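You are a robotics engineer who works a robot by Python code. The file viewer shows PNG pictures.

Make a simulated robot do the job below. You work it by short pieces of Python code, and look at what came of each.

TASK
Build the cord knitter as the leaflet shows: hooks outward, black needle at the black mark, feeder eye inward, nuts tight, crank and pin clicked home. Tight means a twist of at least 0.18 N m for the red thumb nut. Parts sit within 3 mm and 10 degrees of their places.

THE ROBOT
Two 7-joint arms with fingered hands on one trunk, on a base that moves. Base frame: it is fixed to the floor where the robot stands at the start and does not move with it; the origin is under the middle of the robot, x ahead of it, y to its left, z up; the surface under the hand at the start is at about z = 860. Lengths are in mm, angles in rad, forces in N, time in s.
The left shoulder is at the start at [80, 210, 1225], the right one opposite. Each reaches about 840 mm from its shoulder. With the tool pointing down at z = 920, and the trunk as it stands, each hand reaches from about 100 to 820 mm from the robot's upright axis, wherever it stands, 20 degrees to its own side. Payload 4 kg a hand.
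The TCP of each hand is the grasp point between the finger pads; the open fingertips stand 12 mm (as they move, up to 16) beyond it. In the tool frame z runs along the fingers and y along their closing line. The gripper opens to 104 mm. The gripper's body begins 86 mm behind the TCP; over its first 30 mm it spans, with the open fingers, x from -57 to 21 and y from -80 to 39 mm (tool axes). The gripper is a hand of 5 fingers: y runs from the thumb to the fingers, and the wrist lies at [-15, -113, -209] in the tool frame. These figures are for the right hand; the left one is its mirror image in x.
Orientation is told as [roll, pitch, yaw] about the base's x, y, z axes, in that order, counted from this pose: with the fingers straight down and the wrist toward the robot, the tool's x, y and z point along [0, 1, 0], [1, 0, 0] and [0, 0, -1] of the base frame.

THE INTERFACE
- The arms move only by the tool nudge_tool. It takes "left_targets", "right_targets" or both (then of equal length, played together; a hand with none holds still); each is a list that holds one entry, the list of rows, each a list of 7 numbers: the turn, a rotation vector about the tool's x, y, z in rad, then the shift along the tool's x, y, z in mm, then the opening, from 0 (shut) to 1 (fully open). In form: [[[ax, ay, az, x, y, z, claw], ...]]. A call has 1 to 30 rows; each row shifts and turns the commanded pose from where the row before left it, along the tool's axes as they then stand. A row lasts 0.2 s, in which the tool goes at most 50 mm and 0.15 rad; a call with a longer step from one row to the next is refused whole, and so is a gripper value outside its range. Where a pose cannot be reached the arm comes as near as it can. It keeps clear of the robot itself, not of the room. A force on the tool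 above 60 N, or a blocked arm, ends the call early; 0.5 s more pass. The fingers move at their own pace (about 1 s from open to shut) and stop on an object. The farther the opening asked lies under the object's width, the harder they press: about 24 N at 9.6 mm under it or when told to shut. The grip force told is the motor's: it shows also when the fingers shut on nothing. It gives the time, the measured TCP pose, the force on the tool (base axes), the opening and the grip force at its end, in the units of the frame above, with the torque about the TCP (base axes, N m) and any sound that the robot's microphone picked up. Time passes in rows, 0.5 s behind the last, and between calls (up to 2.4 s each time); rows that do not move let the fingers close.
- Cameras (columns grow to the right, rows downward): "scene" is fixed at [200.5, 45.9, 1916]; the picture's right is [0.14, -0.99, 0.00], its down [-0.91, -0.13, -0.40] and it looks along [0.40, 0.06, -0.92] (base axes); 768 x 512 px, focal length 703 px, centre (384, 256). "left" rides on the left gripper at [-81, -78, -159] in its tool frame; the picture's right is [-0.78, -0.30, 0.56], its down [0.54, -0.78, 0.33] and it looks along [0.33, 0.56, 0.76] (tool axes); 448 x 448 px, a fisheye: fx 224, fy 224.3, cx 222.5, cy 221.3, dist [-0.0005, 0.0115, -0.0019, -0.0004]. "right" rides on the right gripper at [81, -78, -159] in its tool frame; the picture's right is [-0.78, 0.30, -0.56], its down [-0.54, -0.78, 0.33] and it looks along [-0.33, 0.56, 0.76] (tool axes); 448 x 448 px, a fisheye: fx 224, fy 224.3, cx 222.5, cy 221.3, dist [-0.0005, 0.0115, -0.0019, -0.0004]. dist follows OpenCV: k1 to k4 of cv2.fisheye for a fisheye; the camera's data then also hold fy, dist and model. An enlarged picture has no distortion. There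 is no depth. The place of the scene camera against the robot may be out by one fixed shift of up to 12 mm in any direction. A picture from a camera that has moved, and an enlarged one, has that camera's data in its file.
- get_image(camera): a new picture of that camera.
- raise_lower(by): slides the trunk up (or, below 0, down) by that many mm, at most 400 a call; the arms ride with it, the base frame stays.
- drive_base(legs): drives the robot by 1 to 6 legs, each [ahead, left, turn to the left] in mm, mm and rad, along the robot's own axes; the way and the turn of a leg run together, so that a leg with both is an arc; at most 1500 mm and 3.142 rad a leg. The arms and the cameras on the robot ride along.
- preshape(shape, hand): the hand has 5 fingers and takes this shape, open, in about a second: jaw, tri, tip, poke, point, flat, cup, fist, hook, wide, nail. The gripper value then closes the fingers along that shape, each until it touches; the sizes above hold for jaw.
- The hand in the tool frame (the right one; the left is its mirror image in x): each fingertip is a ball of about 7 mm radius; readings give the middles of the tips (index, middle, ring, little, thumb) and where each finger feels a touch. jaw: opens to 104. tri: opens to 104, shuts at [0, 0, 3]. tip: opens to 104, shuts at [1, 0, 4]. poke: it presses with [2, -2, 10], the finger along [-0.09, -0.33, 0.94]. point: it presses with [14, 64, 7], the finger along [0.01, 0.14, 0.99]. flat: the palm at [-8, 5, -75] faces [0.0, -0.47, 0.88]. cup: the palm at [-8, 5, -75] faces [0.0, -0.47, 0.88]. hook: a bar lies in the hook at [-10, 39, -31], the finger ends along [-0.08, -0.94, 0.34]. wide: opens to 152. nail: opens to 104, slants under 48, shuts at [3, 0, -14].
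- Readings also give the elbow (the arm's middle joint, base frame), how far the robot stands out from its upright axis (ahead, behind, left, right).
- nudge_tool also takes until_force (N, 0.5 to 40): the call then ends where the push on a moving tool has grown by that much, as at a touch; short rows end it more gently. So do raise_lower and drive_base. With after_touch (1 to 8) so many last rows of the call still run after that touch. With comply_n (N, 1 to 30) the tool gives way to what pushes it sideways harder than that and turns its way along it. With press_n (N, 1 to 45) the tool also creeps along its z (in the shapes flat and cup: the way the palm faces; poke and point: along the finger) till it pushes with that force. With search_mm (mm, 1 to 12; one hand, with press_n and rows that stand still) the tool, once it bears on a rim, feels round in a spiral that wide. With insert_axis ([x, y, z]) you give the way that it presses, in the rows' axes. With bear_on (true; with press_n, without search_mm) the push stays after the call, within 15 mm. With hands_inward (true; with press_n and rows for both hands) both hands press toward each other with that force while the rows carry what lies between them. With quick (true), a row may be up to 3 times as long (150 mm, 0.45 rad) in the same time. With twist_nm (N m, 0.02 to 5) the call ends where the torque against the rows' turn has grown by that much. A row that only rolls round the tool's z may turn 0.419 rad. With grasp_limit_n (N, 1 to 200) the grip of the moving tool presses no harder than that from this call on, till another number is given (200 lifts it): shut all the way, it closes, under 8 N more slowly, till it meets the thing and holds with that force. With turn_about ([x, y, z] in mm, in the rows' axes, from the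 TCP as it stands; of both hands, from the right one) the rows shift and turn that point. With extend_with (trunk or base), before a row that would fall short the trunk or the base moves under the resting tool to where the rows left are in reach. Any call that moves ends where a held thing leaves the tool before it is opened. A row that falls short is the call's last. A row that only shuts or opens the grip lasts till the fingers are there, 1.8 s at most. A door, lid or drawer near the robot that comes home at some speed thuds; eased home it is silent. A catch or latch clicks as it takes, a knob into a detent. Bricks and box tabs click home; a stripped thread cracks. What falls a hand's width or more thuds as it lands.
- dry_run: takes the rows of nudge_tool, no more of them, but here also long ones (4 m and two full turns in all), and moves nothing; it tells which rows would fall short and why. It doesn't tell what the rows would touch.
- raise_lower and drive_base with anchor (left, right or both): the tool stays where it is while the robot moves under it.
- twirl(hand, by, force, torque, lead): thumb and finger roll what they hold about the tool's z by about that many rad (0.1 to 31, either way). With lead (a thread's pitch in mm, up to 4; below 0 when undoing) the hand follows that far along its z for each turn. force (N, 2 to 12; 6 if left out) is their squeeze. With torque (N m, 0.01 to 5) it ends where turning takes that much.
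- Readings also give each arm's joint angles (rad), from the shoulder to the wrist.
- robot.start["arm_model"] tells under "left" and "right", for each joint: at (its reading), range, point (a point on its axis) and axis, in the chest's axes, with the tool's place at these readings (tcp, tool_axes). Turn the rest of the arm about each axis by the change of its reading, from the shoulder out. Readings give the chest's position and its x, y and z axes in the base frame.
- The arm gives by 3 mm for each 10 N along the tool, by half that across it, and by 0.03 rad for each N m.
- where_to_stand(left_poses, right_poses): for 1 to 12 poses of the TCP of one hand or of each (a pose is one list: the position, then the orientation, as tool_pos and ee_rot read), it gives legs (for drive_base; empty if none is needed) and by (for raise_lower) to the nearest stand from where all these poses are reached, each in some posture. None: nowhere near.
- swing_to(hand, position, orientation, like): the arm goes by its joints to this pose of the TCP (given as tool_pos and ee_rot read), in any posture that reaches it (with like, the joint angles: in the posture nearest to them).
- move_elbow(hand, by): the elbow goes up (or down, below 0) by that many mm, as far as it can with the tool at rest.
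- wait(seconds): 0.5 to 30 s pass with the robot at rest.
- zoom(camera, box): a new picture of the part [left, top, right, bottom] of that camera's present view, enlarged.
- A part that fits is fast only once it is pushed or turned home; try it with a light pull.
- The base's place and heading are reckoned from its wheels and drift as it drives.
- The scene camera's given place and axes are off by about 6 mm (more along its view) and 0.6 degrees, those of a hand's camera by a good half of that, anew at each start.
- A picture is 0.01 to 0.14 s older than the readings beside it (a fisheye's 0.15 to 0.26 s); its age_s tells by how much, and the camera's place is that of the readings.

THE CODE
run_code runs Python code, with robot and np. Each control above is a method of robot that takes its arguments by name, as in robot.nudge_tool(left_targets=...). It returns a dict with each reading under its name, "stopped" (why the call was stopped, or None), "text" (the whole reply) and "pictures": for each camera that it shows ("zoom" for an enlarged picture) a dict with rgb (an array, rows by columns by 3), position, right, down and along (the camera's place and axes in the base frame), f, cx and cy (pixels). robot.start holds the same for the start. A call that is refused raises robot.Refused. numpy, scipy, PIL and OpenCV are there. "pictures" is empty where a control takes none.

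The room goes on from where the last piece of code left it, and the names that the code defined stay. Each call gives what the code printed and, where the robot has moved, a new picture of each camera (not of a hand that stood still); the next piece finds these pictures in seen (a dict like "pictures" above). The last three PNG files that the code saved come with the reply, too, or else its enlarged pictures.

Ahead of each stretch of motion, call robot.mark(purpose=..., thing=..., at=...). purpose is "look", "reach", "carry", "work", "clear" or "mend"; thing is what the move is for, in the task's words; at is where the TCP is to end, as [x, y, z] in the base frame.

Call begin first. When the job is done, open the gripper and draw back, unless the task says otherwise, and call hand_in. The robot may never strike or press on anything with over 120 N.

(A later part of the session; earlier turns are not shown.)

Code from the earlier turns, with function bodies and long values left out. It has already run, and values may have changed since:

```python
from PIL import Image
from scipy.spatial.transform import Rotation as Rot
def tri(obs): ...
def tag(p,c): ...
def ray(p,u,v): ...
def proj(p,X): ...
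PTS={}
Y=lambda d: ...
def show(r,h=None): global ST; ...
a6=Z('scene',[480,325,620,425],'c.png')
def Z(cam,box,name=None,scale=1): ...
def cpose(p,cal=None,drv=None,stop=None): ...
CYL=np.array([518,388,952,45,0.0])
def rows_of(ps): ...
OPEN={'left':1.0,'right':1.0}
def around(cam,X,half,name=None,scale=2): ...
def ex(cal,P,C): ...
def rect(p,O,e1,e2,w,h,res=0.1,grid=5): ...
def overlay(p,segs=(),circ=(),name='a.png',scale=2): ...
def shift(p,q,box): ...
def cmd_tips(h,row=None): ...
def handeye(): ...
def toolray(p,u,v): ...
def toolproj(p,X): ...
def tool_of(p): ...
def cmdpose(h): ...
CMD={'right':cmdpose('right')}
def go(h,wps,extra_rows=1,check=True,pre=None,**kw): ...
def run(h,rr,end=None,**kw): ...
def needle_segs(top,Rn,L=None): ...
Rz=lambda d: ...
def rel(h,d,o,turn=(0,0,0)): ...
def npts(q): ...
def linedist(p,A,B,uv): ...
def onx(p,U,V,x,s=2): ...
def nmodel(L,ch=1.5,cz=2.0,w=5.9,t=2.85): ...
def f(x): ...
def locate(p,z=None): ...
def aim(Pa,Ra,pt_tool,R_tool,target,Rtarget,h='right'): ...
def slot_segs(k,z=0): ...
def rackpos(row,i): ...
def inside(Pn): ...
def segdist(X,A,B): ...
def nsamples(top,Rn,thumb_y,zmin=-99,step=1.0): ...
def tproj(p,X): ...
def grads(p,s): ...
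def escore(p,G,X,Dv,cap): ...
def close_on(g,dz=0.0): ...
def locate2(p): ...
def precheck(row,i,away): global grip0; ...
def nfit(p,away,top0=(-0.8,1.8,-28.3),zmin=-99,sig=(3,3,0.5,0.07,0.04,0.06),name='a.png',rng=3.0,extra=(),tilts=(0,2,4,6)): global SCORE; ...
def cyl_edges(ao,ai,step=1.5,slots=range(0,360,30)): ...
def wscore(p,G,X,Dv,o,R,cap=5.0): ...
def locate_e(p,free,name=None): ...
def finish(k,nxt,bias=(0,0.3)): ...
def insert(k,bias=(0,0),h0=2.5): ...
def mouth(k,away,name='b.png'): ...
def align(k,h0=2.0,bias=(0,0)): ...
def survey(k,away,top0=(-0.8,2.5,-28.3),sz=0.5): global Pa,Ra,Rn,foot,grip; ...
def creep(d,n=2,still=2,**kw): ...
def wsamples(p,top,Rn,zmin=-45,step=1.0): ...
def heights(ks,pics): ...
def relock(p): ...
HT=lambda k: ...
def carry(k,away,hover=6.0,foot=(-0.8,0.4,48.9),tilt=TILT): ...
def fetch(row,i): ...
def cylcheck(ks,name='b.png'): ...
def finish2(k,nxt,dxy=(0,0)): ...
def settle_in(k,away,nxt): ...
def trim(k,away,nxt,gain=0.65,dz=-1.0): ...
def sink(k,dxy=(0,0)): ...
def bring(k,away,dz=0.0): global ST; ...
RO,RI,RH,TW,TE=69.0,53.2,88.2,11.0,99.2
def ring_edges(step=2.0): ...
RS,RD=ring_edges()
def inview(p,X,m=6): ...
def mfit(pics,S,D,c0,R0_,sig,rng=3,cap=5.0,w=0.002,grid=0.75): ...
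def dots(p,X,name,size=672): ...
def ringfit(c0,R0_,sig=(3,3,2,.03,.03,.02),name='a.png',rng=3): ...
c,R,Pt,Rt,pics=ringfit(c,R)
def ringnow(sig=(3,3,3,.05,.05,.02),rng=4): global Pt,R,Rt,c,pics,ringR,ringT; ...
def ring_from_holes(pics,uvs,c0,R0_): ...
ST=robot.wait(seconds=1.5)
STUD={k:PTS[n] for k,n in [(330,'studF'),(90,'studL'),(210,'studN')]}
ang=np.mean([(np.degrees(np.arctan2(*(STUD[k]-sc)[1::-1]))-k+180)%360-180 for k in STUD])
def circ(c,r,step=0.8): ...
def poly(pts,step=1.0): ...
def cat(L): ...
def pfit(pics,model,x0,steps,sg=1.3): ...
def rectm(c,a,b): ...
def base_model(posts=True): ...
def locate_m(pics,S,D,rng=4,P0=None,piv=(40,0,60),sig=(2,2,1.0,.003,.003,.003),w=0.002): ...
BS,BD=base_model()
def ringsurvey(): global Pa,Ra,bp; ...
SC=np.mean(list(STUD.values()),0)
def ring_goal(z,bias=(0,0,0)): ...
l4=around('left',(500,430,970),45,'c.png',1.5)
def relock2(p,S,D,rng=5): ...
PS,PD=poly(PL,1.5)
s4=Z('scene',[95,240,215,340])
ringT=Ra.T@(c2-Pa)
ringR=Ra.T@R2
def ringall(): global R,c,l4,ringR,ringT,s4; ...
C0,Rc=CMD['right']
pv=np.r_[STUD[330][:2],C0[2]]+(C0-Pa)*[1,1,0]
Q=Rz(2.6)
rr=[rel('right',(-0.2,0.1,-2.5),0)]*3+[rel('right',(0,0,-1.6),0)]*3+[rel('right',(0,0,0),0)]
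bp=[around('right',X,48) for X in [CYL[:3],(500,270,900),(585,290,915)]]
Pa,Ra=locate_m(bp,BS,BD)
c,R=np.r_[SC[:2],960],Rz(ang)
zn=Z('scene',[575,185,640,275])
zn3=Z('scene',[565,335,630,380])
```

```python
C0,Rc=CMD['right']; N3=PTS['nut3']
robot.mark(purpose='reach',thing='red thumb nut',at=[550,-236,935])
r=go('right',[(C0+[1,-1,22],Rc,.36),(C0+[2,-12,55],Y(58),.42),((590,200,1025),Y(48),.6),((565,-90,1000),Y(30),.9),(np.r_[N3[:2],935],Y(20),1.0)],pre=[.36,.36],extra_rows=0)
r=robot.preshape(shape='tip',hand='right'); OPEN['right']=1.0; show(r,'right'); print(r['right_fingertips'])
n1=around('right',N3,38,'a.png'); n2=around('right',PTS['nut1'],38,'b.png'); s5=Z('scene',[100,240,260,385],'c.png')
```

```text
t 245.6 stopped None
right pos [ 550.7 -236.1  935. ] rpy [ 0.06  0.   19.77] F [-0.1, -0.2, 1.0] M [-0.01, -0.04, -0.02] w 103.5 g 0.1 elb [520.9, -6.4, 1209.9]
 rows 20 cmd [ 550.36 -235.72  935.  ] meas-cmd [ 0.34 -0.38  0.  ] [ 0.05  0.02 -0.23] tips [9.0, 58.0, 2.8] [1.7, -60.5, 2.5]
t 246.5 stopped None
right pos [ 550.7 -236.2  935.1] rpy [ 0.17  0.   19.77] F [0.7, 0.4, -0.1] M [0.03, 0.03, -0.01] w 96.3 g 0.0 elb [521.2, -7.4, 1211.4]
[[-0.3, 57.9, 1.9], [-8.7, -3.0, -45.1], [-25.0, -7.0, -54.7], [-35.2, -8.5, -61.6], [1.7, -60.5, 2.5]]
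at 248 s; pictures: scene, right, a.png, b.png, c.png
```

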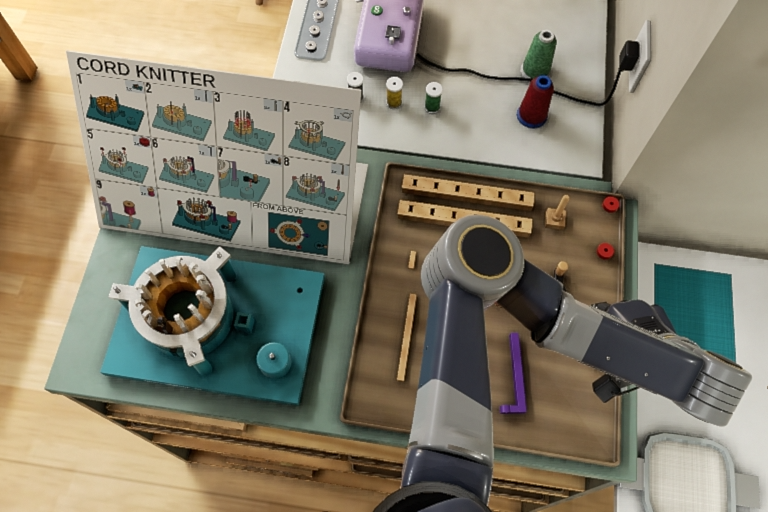

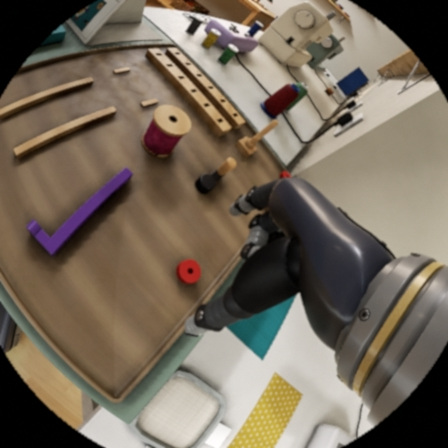

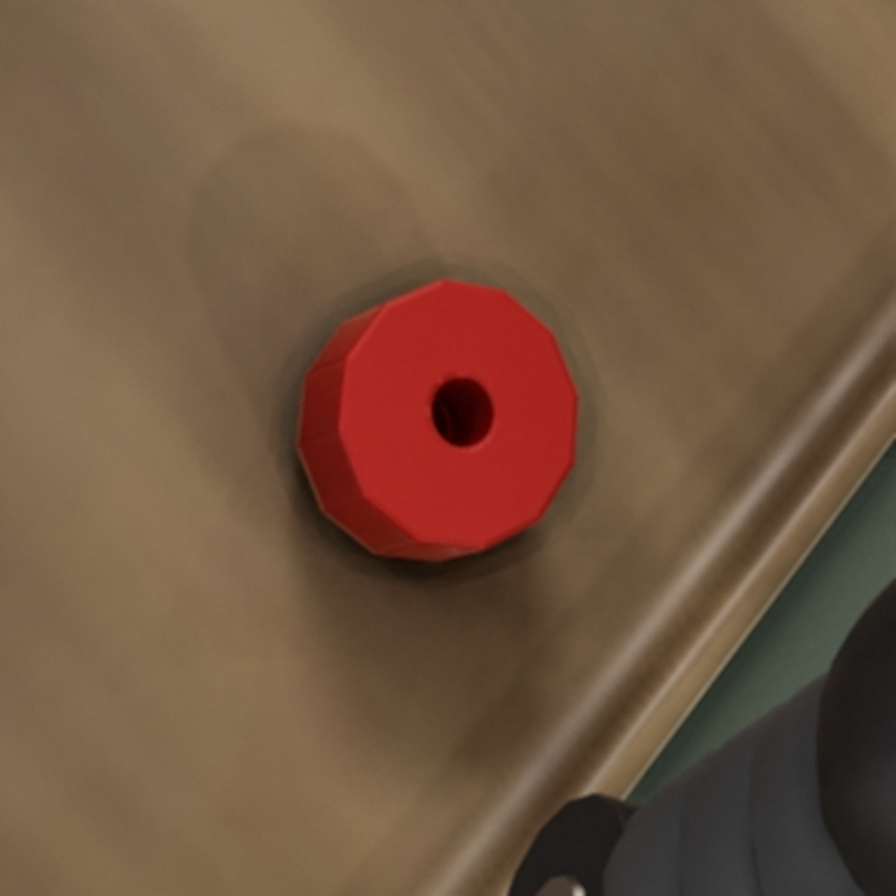

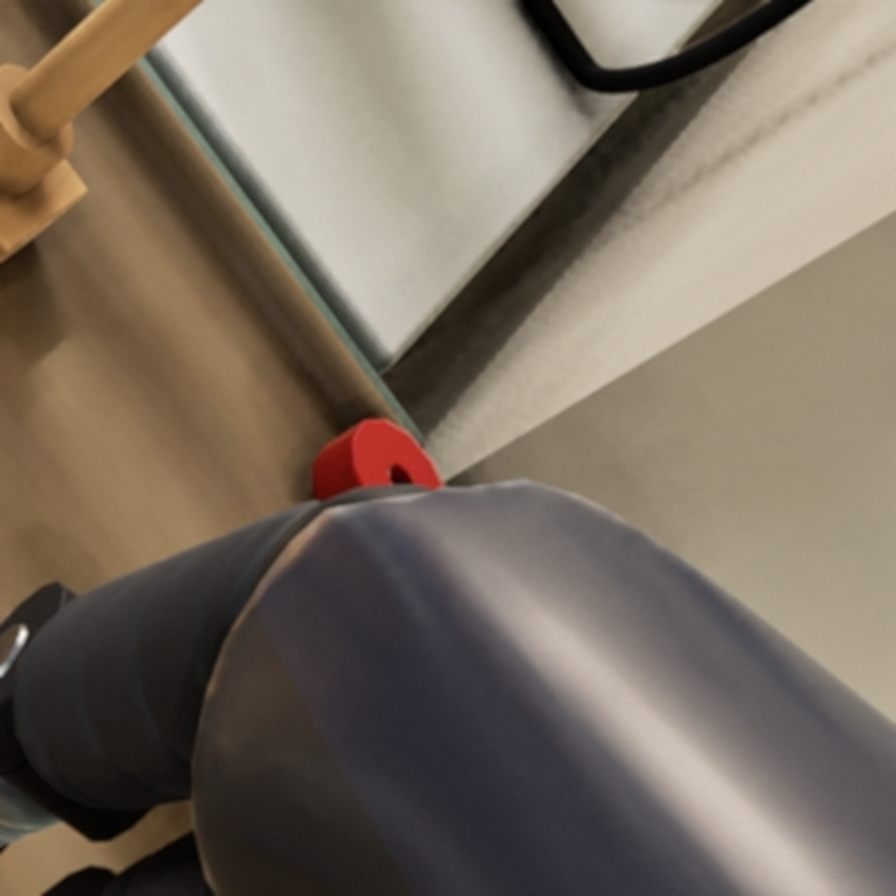

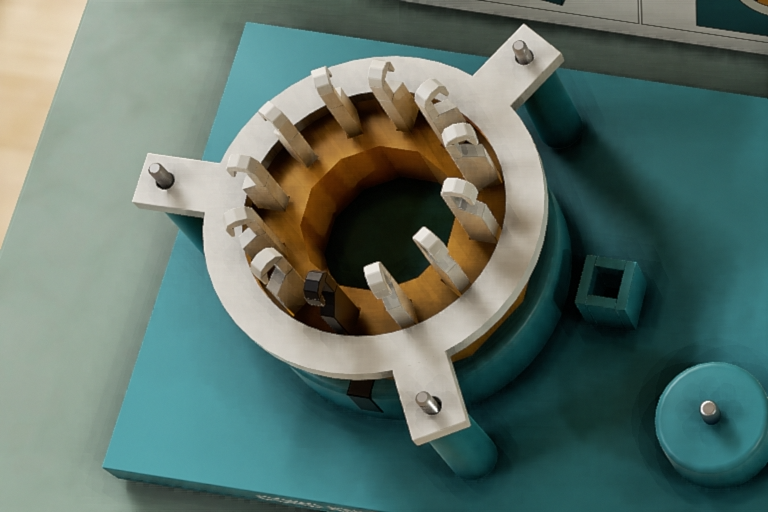

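```python
def nut_model(c,ph,Rr=12.9,h=10.0,cam=None):
    v=[np.array(c)+Rr*np.array([np.cos(a),np.sin(a),0]) for a in np.radians(ph+np.arange(12)*30)]
    L=[poly(v,1.2),circ(c,3.3)]
    if cam is not None:
        S,D=poly([a-[0,0,h] for a in v],1.2); n=np.c_[D[:,1],-D[:,0],0*D[:,0]]; m=((cam-S)*n).sum(1)>10; L.append((S[m],D[m]))
    return cat(L)
print(tri([(n1,463/2,412/2),(zn3,*proj(zn3,PTS['nut3'])),(a6,625,169)]))
best=max(((pfit([n1,zn3],lambda x:nut_model(x[:3],x[3],x[4]),[*N3,ph,12.9],[.6,.6,1,4,.2],2.0)) for ph in (0,10,20)),key=lambda t:t[1]); print(best); xn=best[0]
print('h',pfit([n1],lambda x:nut_model(xn[:3],xn[3],xn[4],x[0],cpose(n1)[0]),[10],[.5]),pfit([zn3],lambda x:nut_model(xn[:3],xn[3],xn[4],x[0],cpose(zn3)[0]),[10],[.5]))
def plane(p,a,b):
    o,d1=ray(p,*a); d2=ray(p,*b)[1]; n=np.cross(d1,d2); return n/np.linalg.norm(n),o
sf=tag(seen['scene'],'scene')
(na,oa),(nb,ob_)=plane(n2,(445/2,482/2),(448,205/2)),plane(sf,(617,188),(745,1))
for z in (900,1100): print('wall corner',np.linalg.solve(np.array([na[:2],nb[:2]]),[na@oa-na[2]*z,nb@ob_-nb[2]*z]),na,nb)
n3=around('right',(410,-270,875),38,'a.png'); n4=around('right',(500,-125,872),55,'b.png'); n5=around('right',(665,-170,885),38,'c.png')
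```

```text
(array([ 550.21, -235.35,  879.22]), array([0.61, 0.33, 0.28]))
(array([ 549.95, -235.2 ,  879.56,   23.81,   12.92]), np.float64(2.2597942375654627))
h (array([10.92]), np.float64(1.0882387801427302)) (array([9.41]), np.float64(1.1711616997409482))
wall corner [ 853.16 -261.4 ] [-0.18 -0.98  0.01] [-0.46 -0.89 -0.02]
wall corner [ 831.87 -255.66] [-0.18 -0.98  0.01] [-0.46 -0.89 -0.02]
at 252 s; pictures: a.png, b.png, c.png
```

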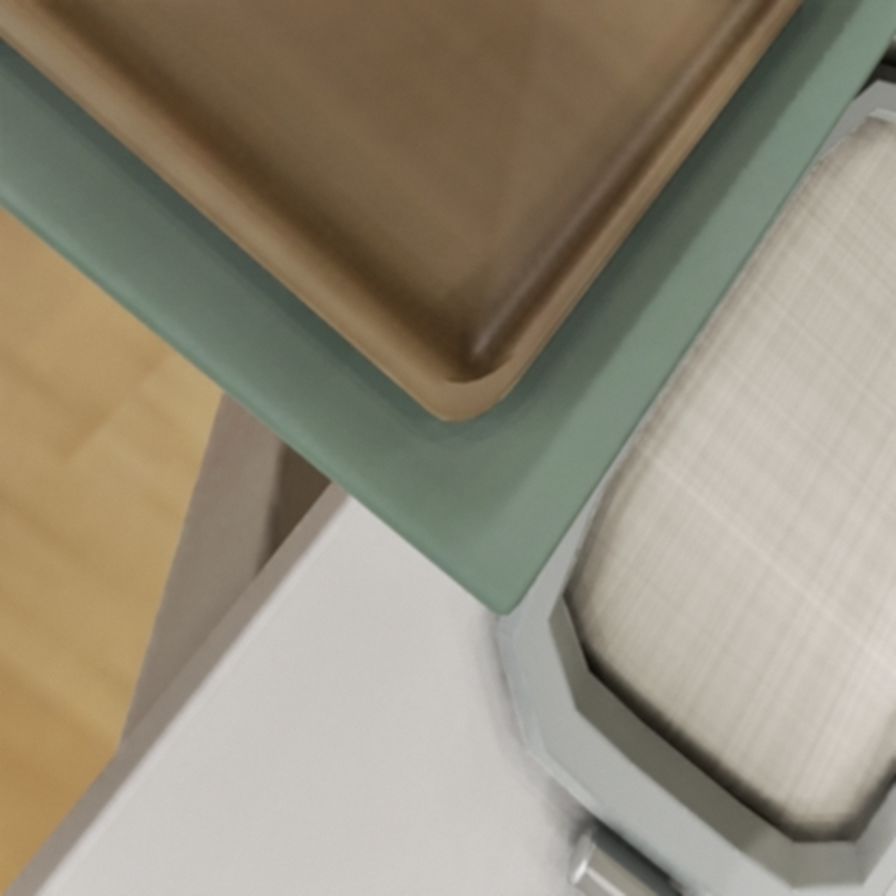

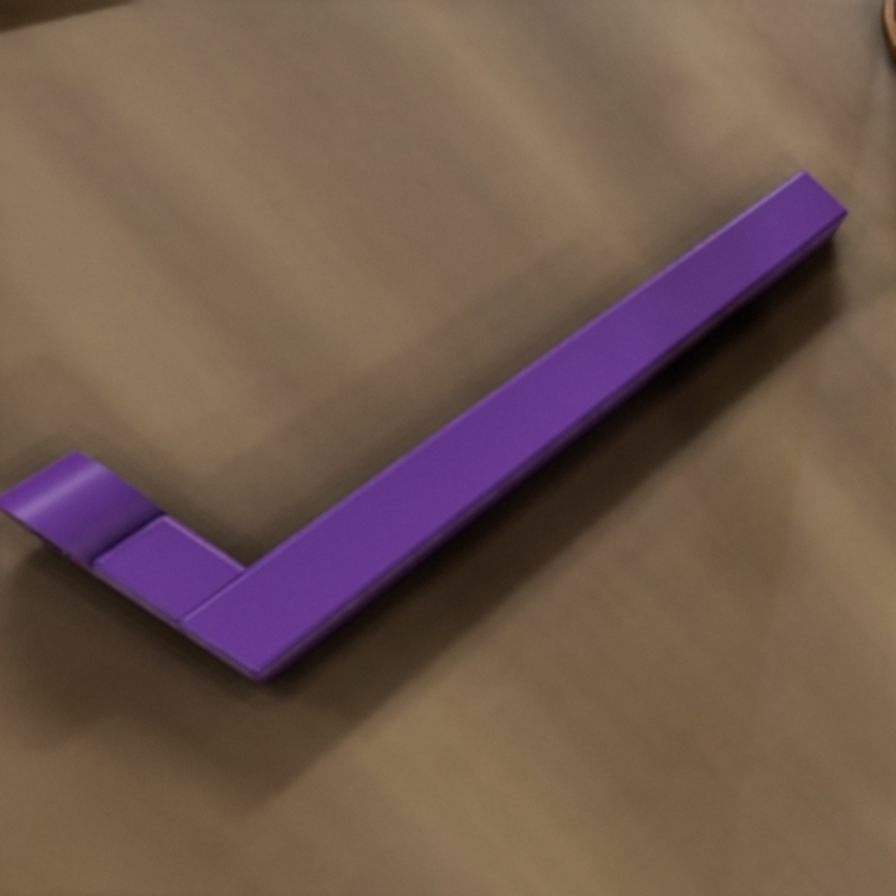

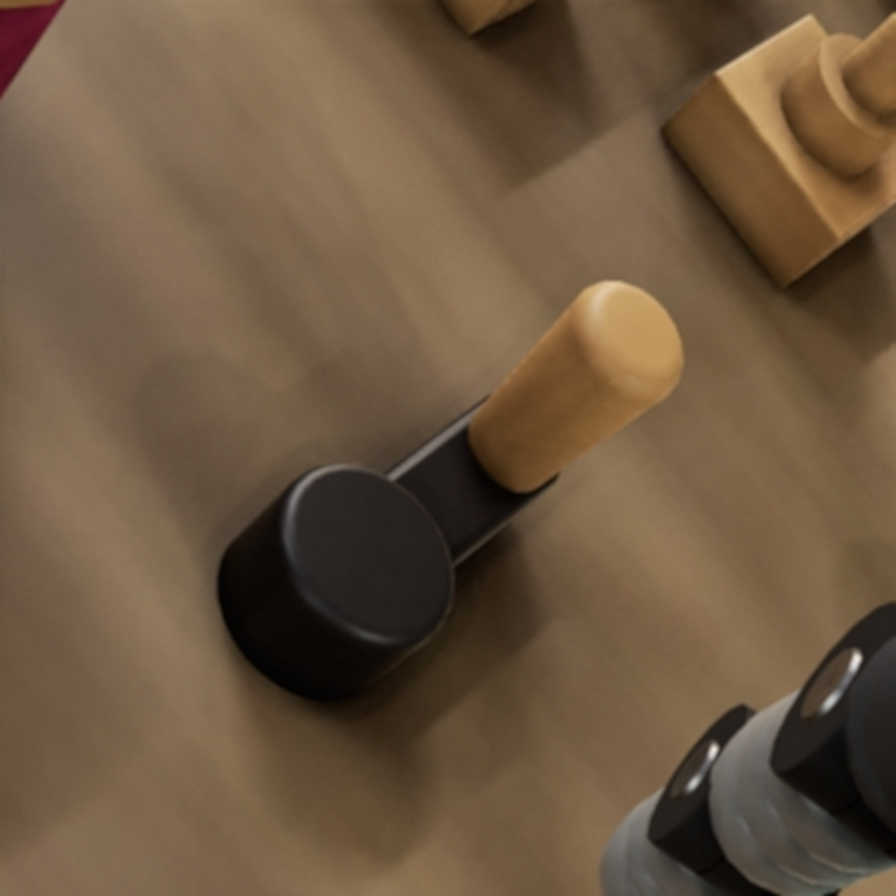

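```python
import inspect
print(CMD['right'], OPEN)
print(ST['text'])
from PIL import Image
s=robot.get_image(camera='scene')['pictures']['scene']
r=robot.get_image(camera='right')['pictures']['right']
Image.fromarray(s['rgb']).resize((1536,1024),Image.LANCZOS).save('s.png')
Image.fromarray(r['rgb']).resize((896,896),Image.LANCZOS).save('r.png')
```

```text
(array([ 550.36, -235.72,  935.  ]), array([[-0.34,  0.94,  0.  ],
       [ 0.94,  0.34,  0.  ],
       [ 0.  ,  0.  , -1.  ]])) {'left': 1.0, 'right': 1.0}
t: 246.5
left_tool_pos: [374.4, 639.0, 1143.8]
left_ee_rot: [-0.001, 0.002, 0.526]
left_contact_force: [-0.6, -0.4, -0.7]
left_moment: [-0.02, 0.04, 0.03]
left_gripper_width: 103.8
left_grasp_force: 0.0
left_shape: jaw
left_fingertips: [[-5.6, 58.1, 2.1], [11.4, 58.8, 4.4], [27.8, 59.6, 0.4], [42.4, 56.7, -19.1], [-0.2, -58.8, 2.4]]
left_joint angles: [0.56, 1.157, -0.459, 1.7, 0.614, -2.014, 0.276]
left_elbow: [122.5, 610.9, 1091.4]
right_tool_pos: [550.7, -236.2, 935.1]
right_ee_rot: [0.003, 0.0, 0.345]
right_contact_force: [0.7, 0.4, -0.1]
right_moment: [0.03, 0.03, -0.01]
right_gripper_width: 96.3
right_grasp_force: 0.0
right_shape: tip
right_fingertips: [[-0.3, 57.9, 1.9], [-8.7, -3.0, -45.1], [-25.0, -7.0, -54.7], [-35.2, -8.5, -61.6], [1.7, -60.5, 2.5]]
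right_joint angles: [0.625, 1.511, 1.81, 1.641, -0.942, -1.684, -2.135]
right_elbow: [521.2, -7.4, 1211.4]
trunk travel left (down, up): [-600.0, 240.0]
robot x, y, heading: [46.9, 143.4, 0.522]
stands out: [608.0, 270.0, 428.0, 649.0]
chest position: [48.1, 145.8, 1223.5]
chest axes: [[0.8642, 0.5031, -0.0025], [-0.5031, 0.8642, 0.0006], [0.0024, 0.0007, 1.0]]
at 254 s; pictures: s.png, r.png
```

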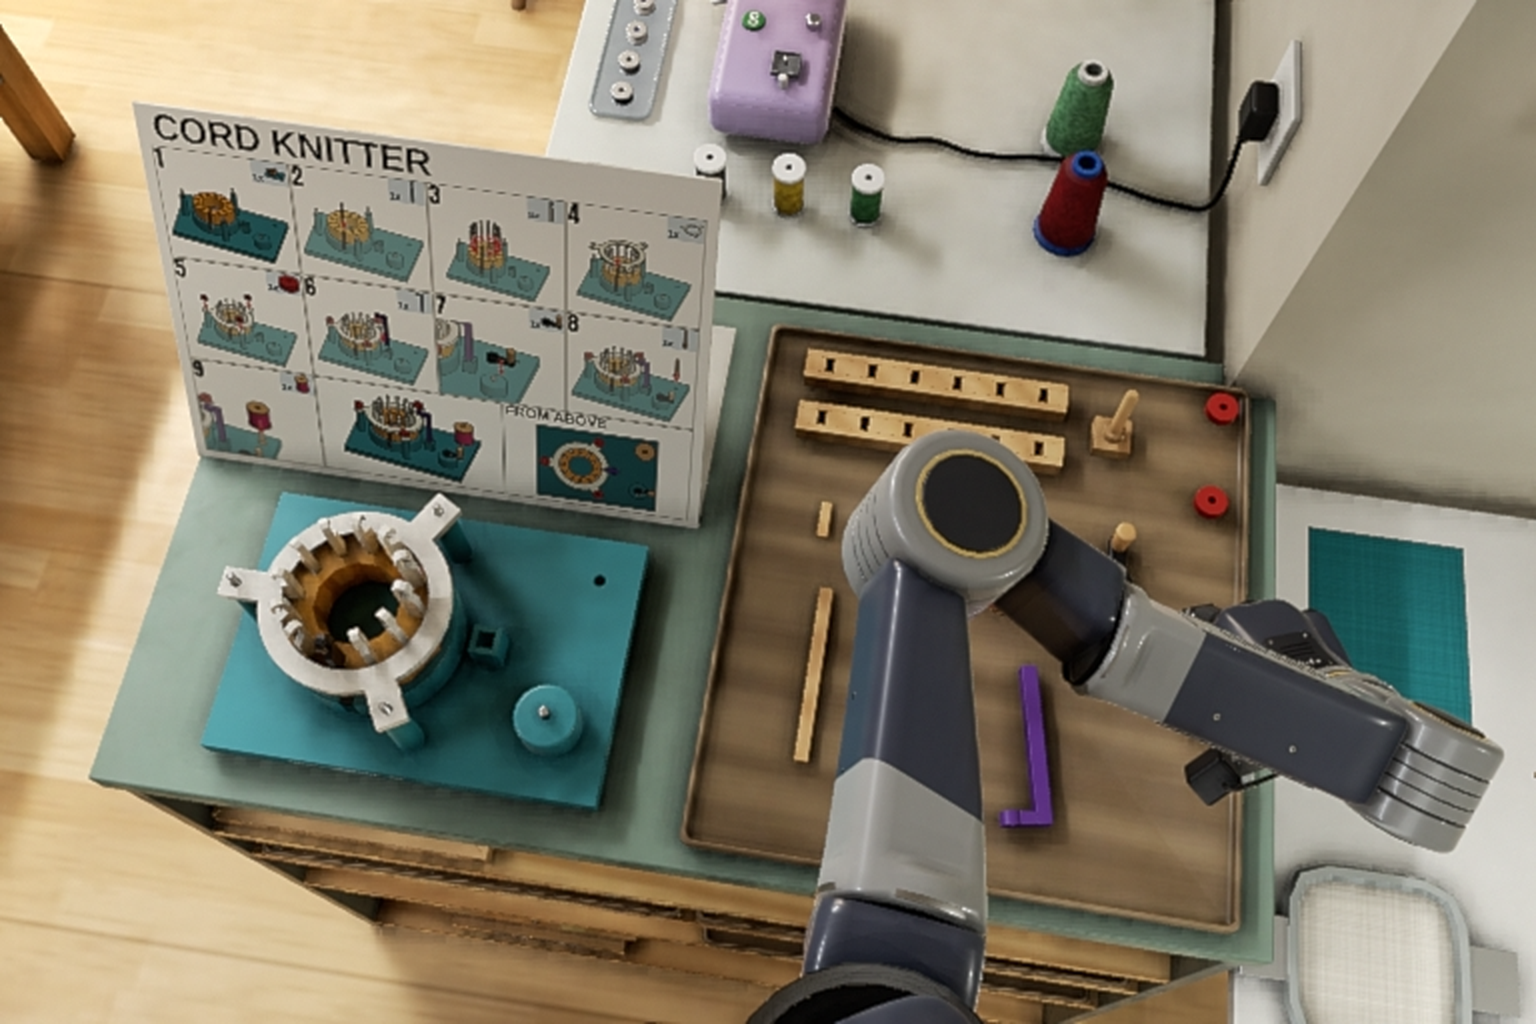

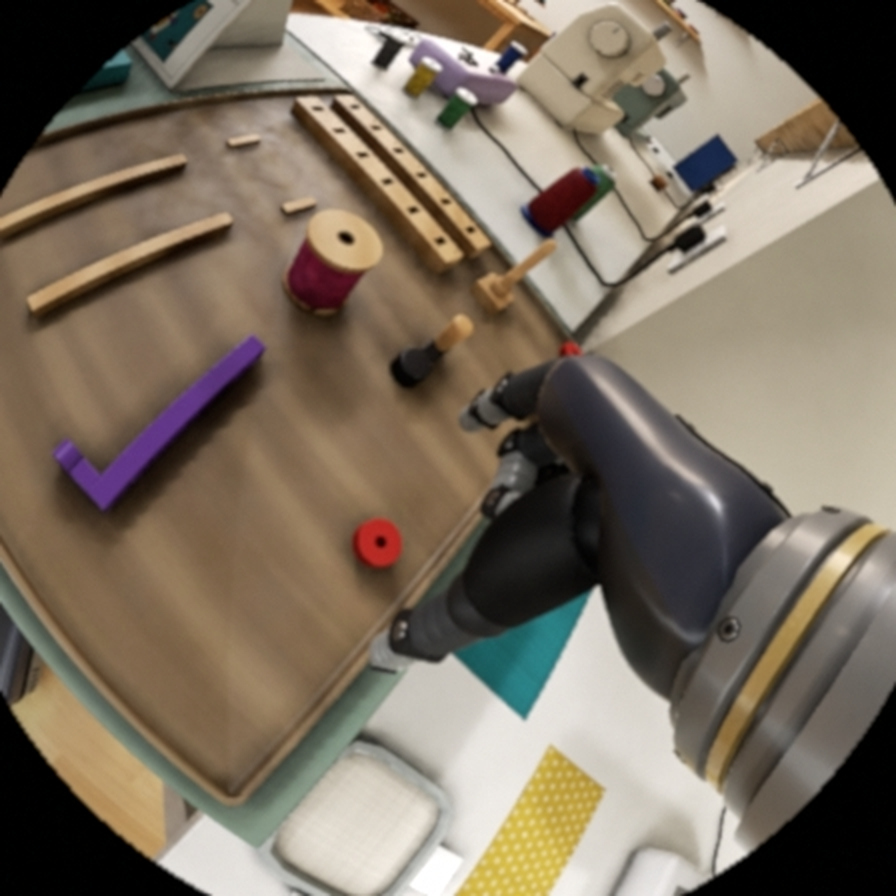

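```python
print(xn)
R=Y(9); N3=np.array([549.95,-235.2,879.5])
P=N3-R@np.array([1,-.5,0]); P[2]=897
robot.mark(purpose='reach',thing='red thumb nut',at=[float(P[0]),float(P[1]),881.])
r=go('right',[(P,R,0.40)],extra_rows=3,n=5)
m1=around('right',N3,36,'m1.png')
```

```text
[ 549.95 -235.2   879.56   23.81   12.92]
t 256.0 stopped None
right pos [ 549.9 -235.1  896.8] rpy [ 0.11 -0.11  9.  ] F [0.0, 0.4, 0.1] M [0.03, 0.0, 0.02] w 40.3 g 0.1 elb [522.0, 6.5, 1199.6]
 rows 8 cmd [ 550.6  -236.11  897.  ] meas-cmd [-0.7   1.01 -0.2 ] [ 0.13 -0.1  -0.  ] tips [0.0, 26.7, 3.8] [-0.1, -28.6, 3.0]
  > right_mean force: [0.05, -0.41, 0.0]
at 256 s; pictures: scene, right, m1.png
```

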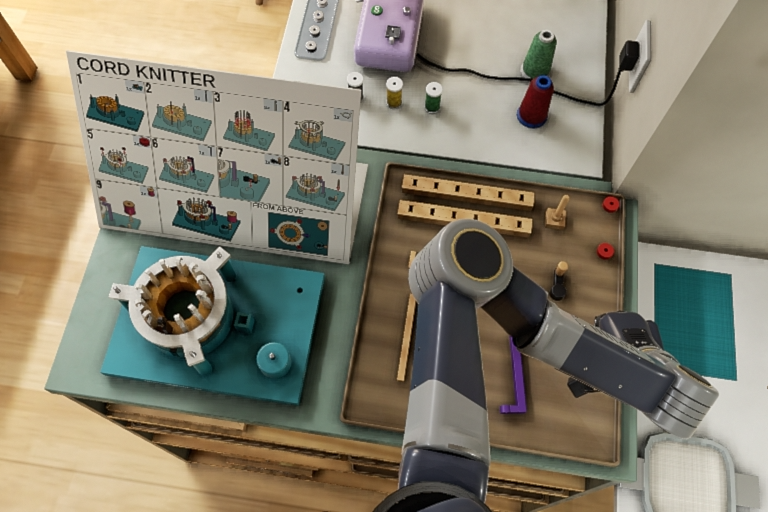

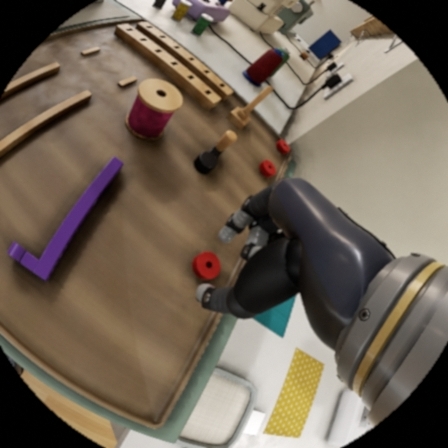

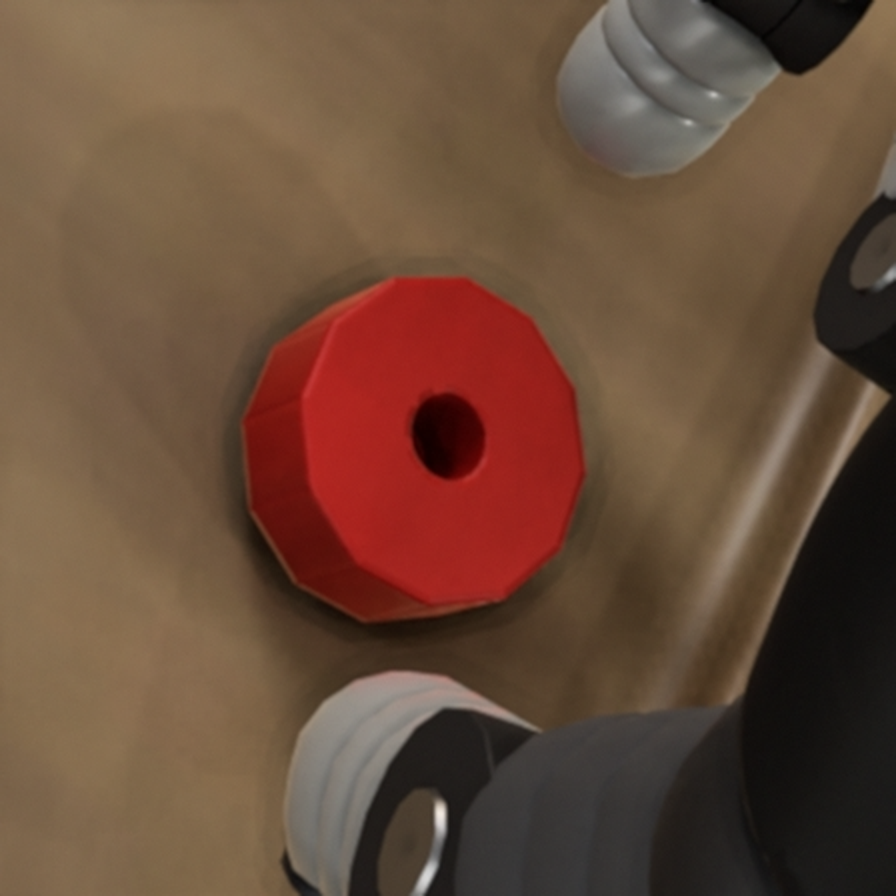

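```python
cam1=cpose(m1)[0]
for pics in ([m1],[m1,n1]):
    def mod(x): return nut_model(x[:3],x[3],x[4],x[5],cam1)
    if len(pics)==1:
        x,sc=pfit(pics,lambda x:mod([x[0],x[1],879.5,x[2],x[3],x[4]]),[549.95,-235.2,23.8,12.9,10],[1,1,3,.4,1],sg=3)
        x,sc=pfit(pics,lambda x:mod([x[0],x[1],879.5,x[2],x[3],x[4]]),x,[.3,.3,1,.2,.4])
        x1=x
    else:
        x,sc=pfit(pics,mod,[549.95,-235.2,879.5,23.8,12.9,10],[1,1,1,3,.4,1],sg=3)
        x,sc=pfit(pics,mod,x,[.3,.3,.3,1,.2,.4])
    print(x,sc)
S,D=mod([x1[0],x1[1],879.5,*x1[2:]]); dots(m1,S,'d.png',896)
print(tool_of(m1))
# wall and rim from this view
w1=around('right',(835,-258,880),24,'w1.png')
w2=Z('scene',[580,170,660,250],'w2.png',2)
```

```text
[ 548.86 -235.02   24.28   12.96   10.03] 1.3846553761832918
[ 549.08 -234.63  879.92   26.81   12.89    9.48] 2.2513375309626924
(array([ 550.07, -234.87,  896.4 ]), array([[-0.16,  0.99,  0.  ],
       [ 0.99,  0.16,  0.  ],
       [ 0.  ,  0.  , -1.  ]]))
at 256 s; pictures: d.png, w1.png, w2.png
```

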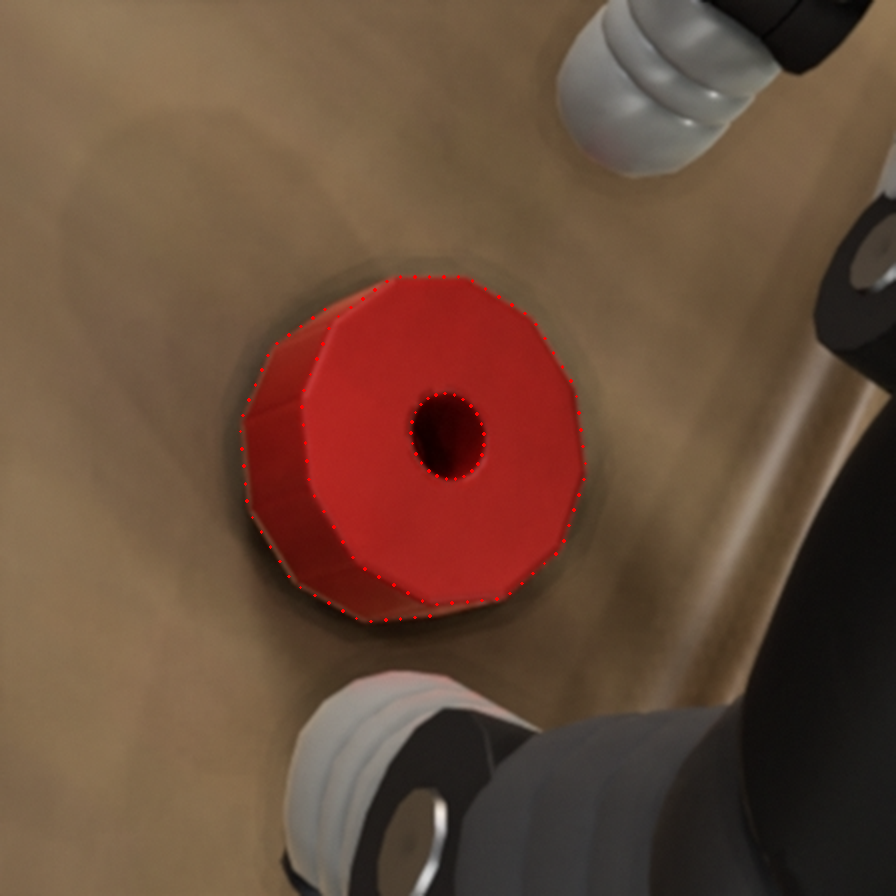

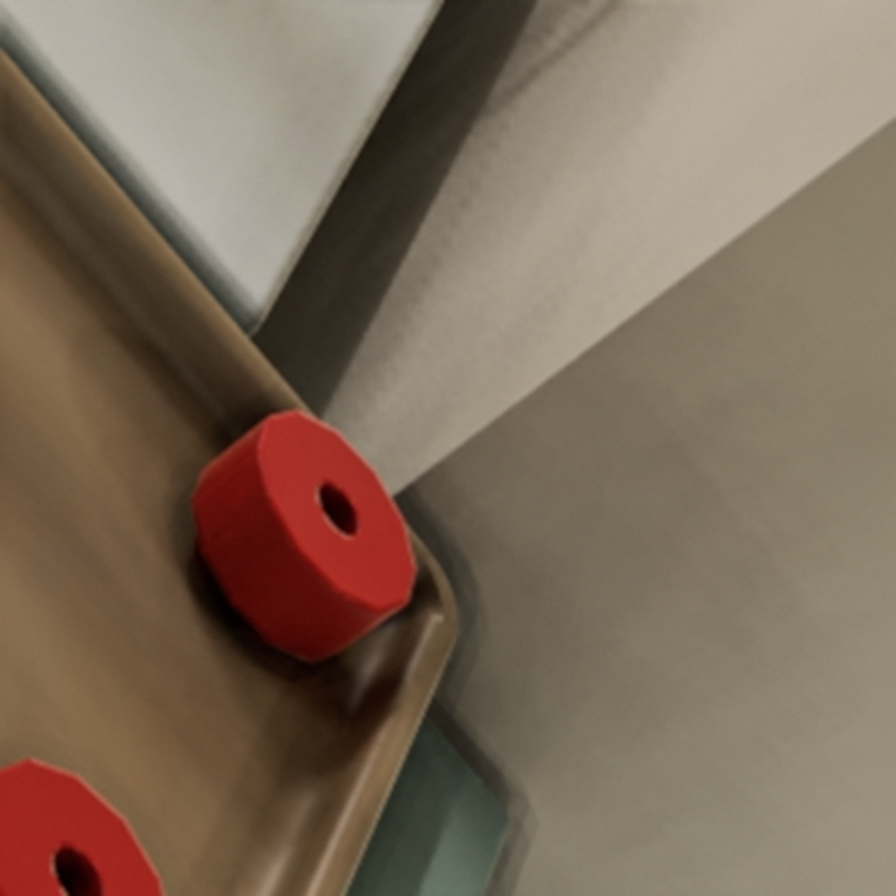

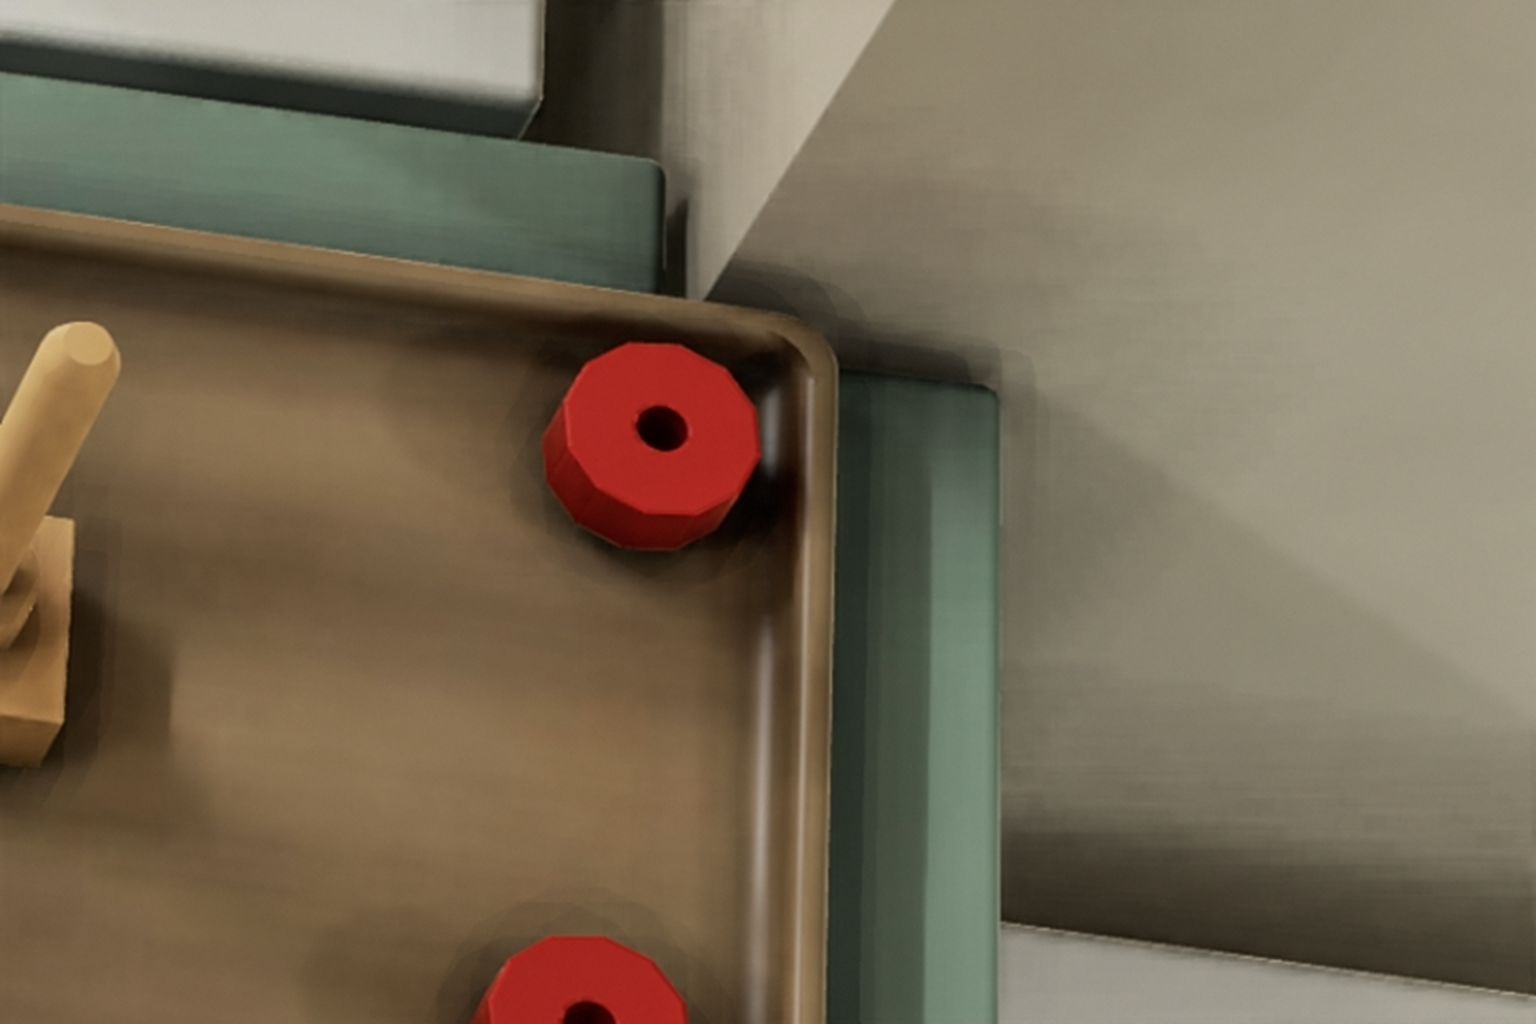

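```python
rows=[rel('right',(0,0,-5),.36),rel('right',(0,0,-5),.36),rel('right',(0,0,-3.5),.36),rel('right',(0,0,-1.5),.36)]+[rel('right',(0,0,-1),.36)]*7
C0=CMD['right']
r=run('right',rows,until_force=2.0)
print(r['text'])
m2=around('right',N3,36,'m2.png')
```

```text
t 258.7 stopped stopped in row 11 (right hand): the force on the tool changed by as much as was asked; the commanded pose now lies on the row's line, as far along as the tool got
right pos [ 549.5 -234.8  878.9] rpy [ 0.11 -0.11  9.11] F [-0.2, -0.2, 0.4] M [0.0, -0.03, 0.01] w 36.1 g 0.0 elb [519.6, 3.8, 1187.2]
 rows 11 cmd [ 550.45 -236.15  877.05] meas-cmd [-0.95  1.35  1.85] [ 0.13 -0.1   0.11] tips [-0.1, 25.7, 4.4] [-0.5, -26.7, 2.8]
  > right_touch: [[3.2, 29.1, 12.9], -, -, -, -]
  > stopped in row 11 (right hand): the force on the tool changed by as much as was asked; the commanded pose now lies on the row's line, as far along as the tool got
t: 258.7
left_tool_pos: [374.2, 639.2, 1143.7]
left_ee_rot: [-0.001, 0.002, 0.526]
left_contact_force: [0.3, -0.1, -0.7]
left_moment: [-0.03, -0.02, -0.03]
left_gripper_width: 103.8
left_grasp_force: 0.1
left_shape: jaw
left_fingertips: [[-5.6, 58.1, 2.1], [11.4, 58.8, 4.4], [27.8, 59.6, 0.4], [42.4, 56.7, -19.1], [-0.2, -58.8, 2.4]]
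left_joint angles: [0.56, 1.157, -0.459, 1.702, 0.614, -2.014, 0.276]
left_elbow: [125.4, 605.8, 1088.0]
right_tool_pos: [549.5, -234.8, 878.9]
right_ee_rot: [0.002, -0.002, 0.159]
right_contact_force: [-0.2, -0.2, 0.4]
right_moment: [0.0, -0.03, 0.01]
right_gripper_width: 36.1
right_grasp_force: 0.0
right_shape: tip
right_fingertips: [[-0.1, 25.7, 4.4], [-9.9, -4.0, -47.1], [-25.0, -7.0, -54.7], [-35.7, -8.2, -60.9], [-0.5, -26.7, 2.8]]
right_touch: [[3.2, 29.1, 12.9], -, -, -, -]
right_joint angles: [0.592, 1.419, 1.944, 1.663, -0.775, -1.506, -2.075]
right_elbow: [519.6, 3.8, 1187.2]
right joints allow a turn about the tool's z of: [1.571, -1.571]
trunk travel left (down, up): [-601.0, 239.0]
robot x, y, heading: [46.9, 143.4, 0.522]
stands out: [608.0, 270.0, 428.0, 649.0]
chest position: [47.9, 146.0, 1223.8]
chest axes: [[0.8643, 0.5031, -0.0024], [-0.5031, 0.8643, 0.0003], [0.0022, 0.0009, 1.0]]
stopped in row 11 (right hand): the force on the tool changed by as much as was asked; the commanded pose now lies on the row's line, as far along as the tool got
at 259 s; pictures: scene, right, m2.png
```

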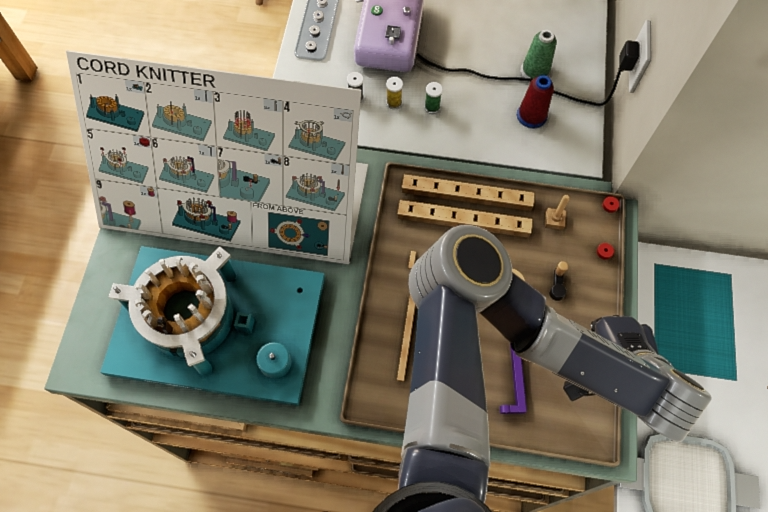

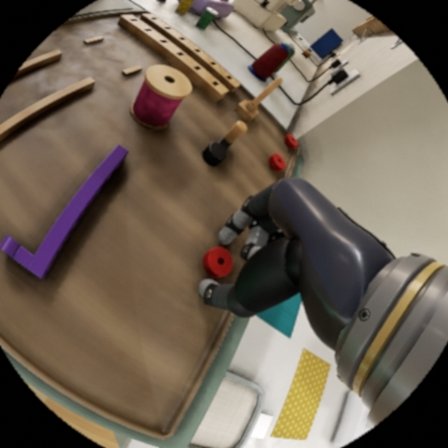

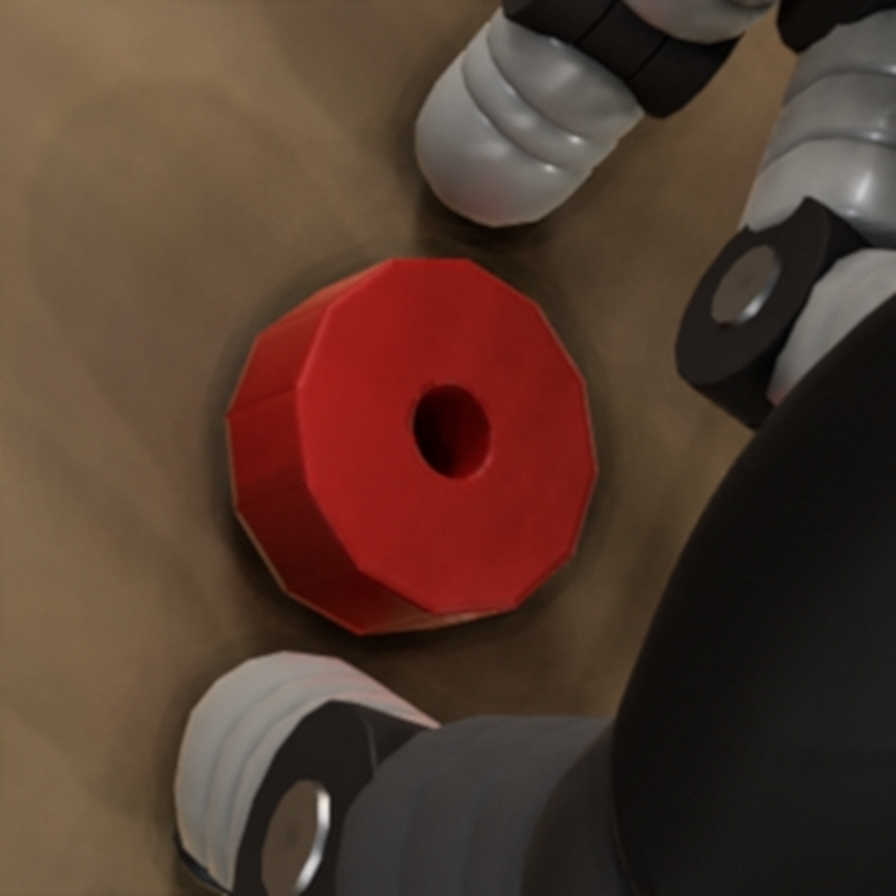

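```python
def nutfit(p,c0,ph0,free_z=True,show_=None):
    cam=cpose(p)[0]
    mod=lambda x:nut_model(x[:3],x[3],13.0,10.0,cam)
    x,sc=pfit([p],mod,[*c0,ph0],[1,1,1,3],sg=5)
    x,sc=pfit([p],mod,x,[.5,.5,.5,1],sg=2.5)
    x,sc=pfit([p],mod,x,[.3,.3,.3,1])
    P,R=tool_of(p); print('nut',x,'sc %.2f'%sc,'tool',R.T@(x[:3]-P),'P',P)
    if show_: dots(p,mod(x)[0],show_,896)
    return x
x=nutfit(m1,N3,24); x=nutfit(m2,N3,24,show_='d.png')
```

```text
nut [ 549.07 -235.19  879.07   24.15] sc 1.38 tool [-0.2  -1.08 17.33] P [ 550.07 -234.87  896.4 ]
nut [ 549.98 -235.48  879.54   24.56] sc 1.31 tool [-0.34 -1.35 -2.11] P [ 551.27 -234.93  877.43]
at 259 s; pictures: d.png
```

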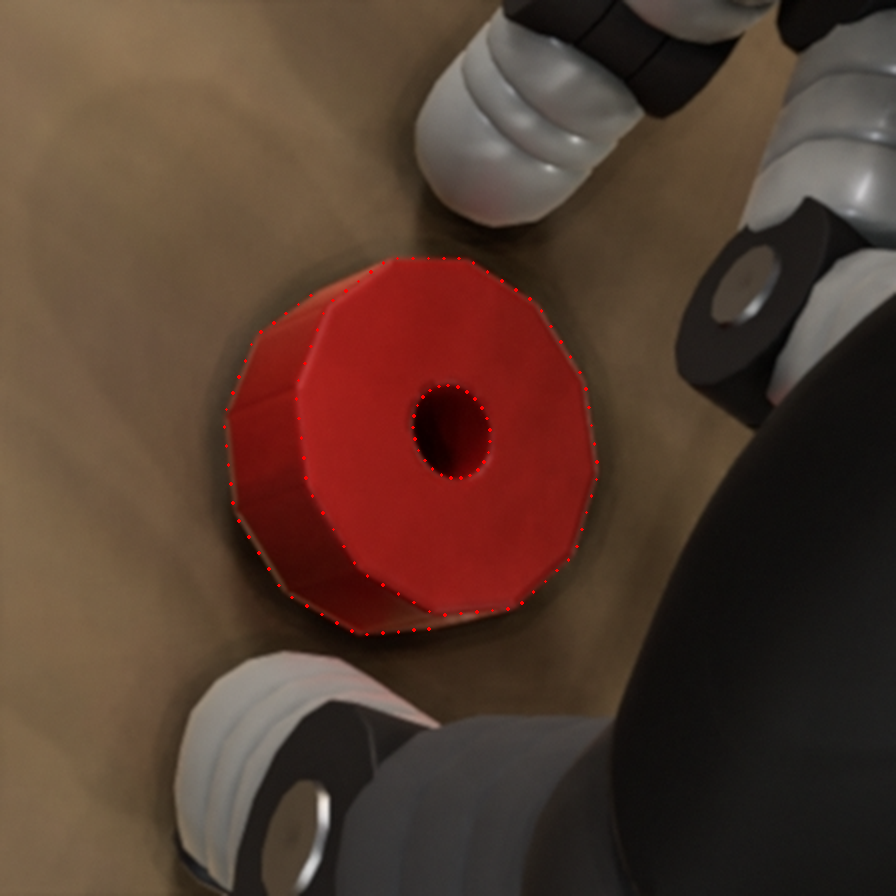

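```python
for nm,X in [('nut1',(821.4,-252.3,878)),('nut2',(733.9,-244.5,878))]:
    p=around('scene',X,14)
    cam=cpose(p)[0]
    mod=lambda x:nut_model([x[0],x[1],877.5],x[2],x[3],x[4],cam)
    best=None
    for ph in (0,10,20):
        x,sc=pfit([p],mod,[X[0],X[1],ph,13,10],[1,1,3,.4,1],sg=8)
        x,sc=pfit([p],mod,x,[.3,.3,1,.2,.4],sg=3)
        if best is None or sc>best[1]: best=(x,sc)
    print(nm,best); dots(p,mod(best[0])[0],nm+'.png',700)
```

```text
nut1 (array([ 822.11, -252.7 ,   -9.21,   13.  ,   10.01]), np.float64(1.1643658091851434))
nut2 (array([ 734.37, -245.34,   23.33,   13.  ,    9.98]), np.float64(1.0785027076389073))
at 259 s; pictures: nut1.png, nut2.png
```

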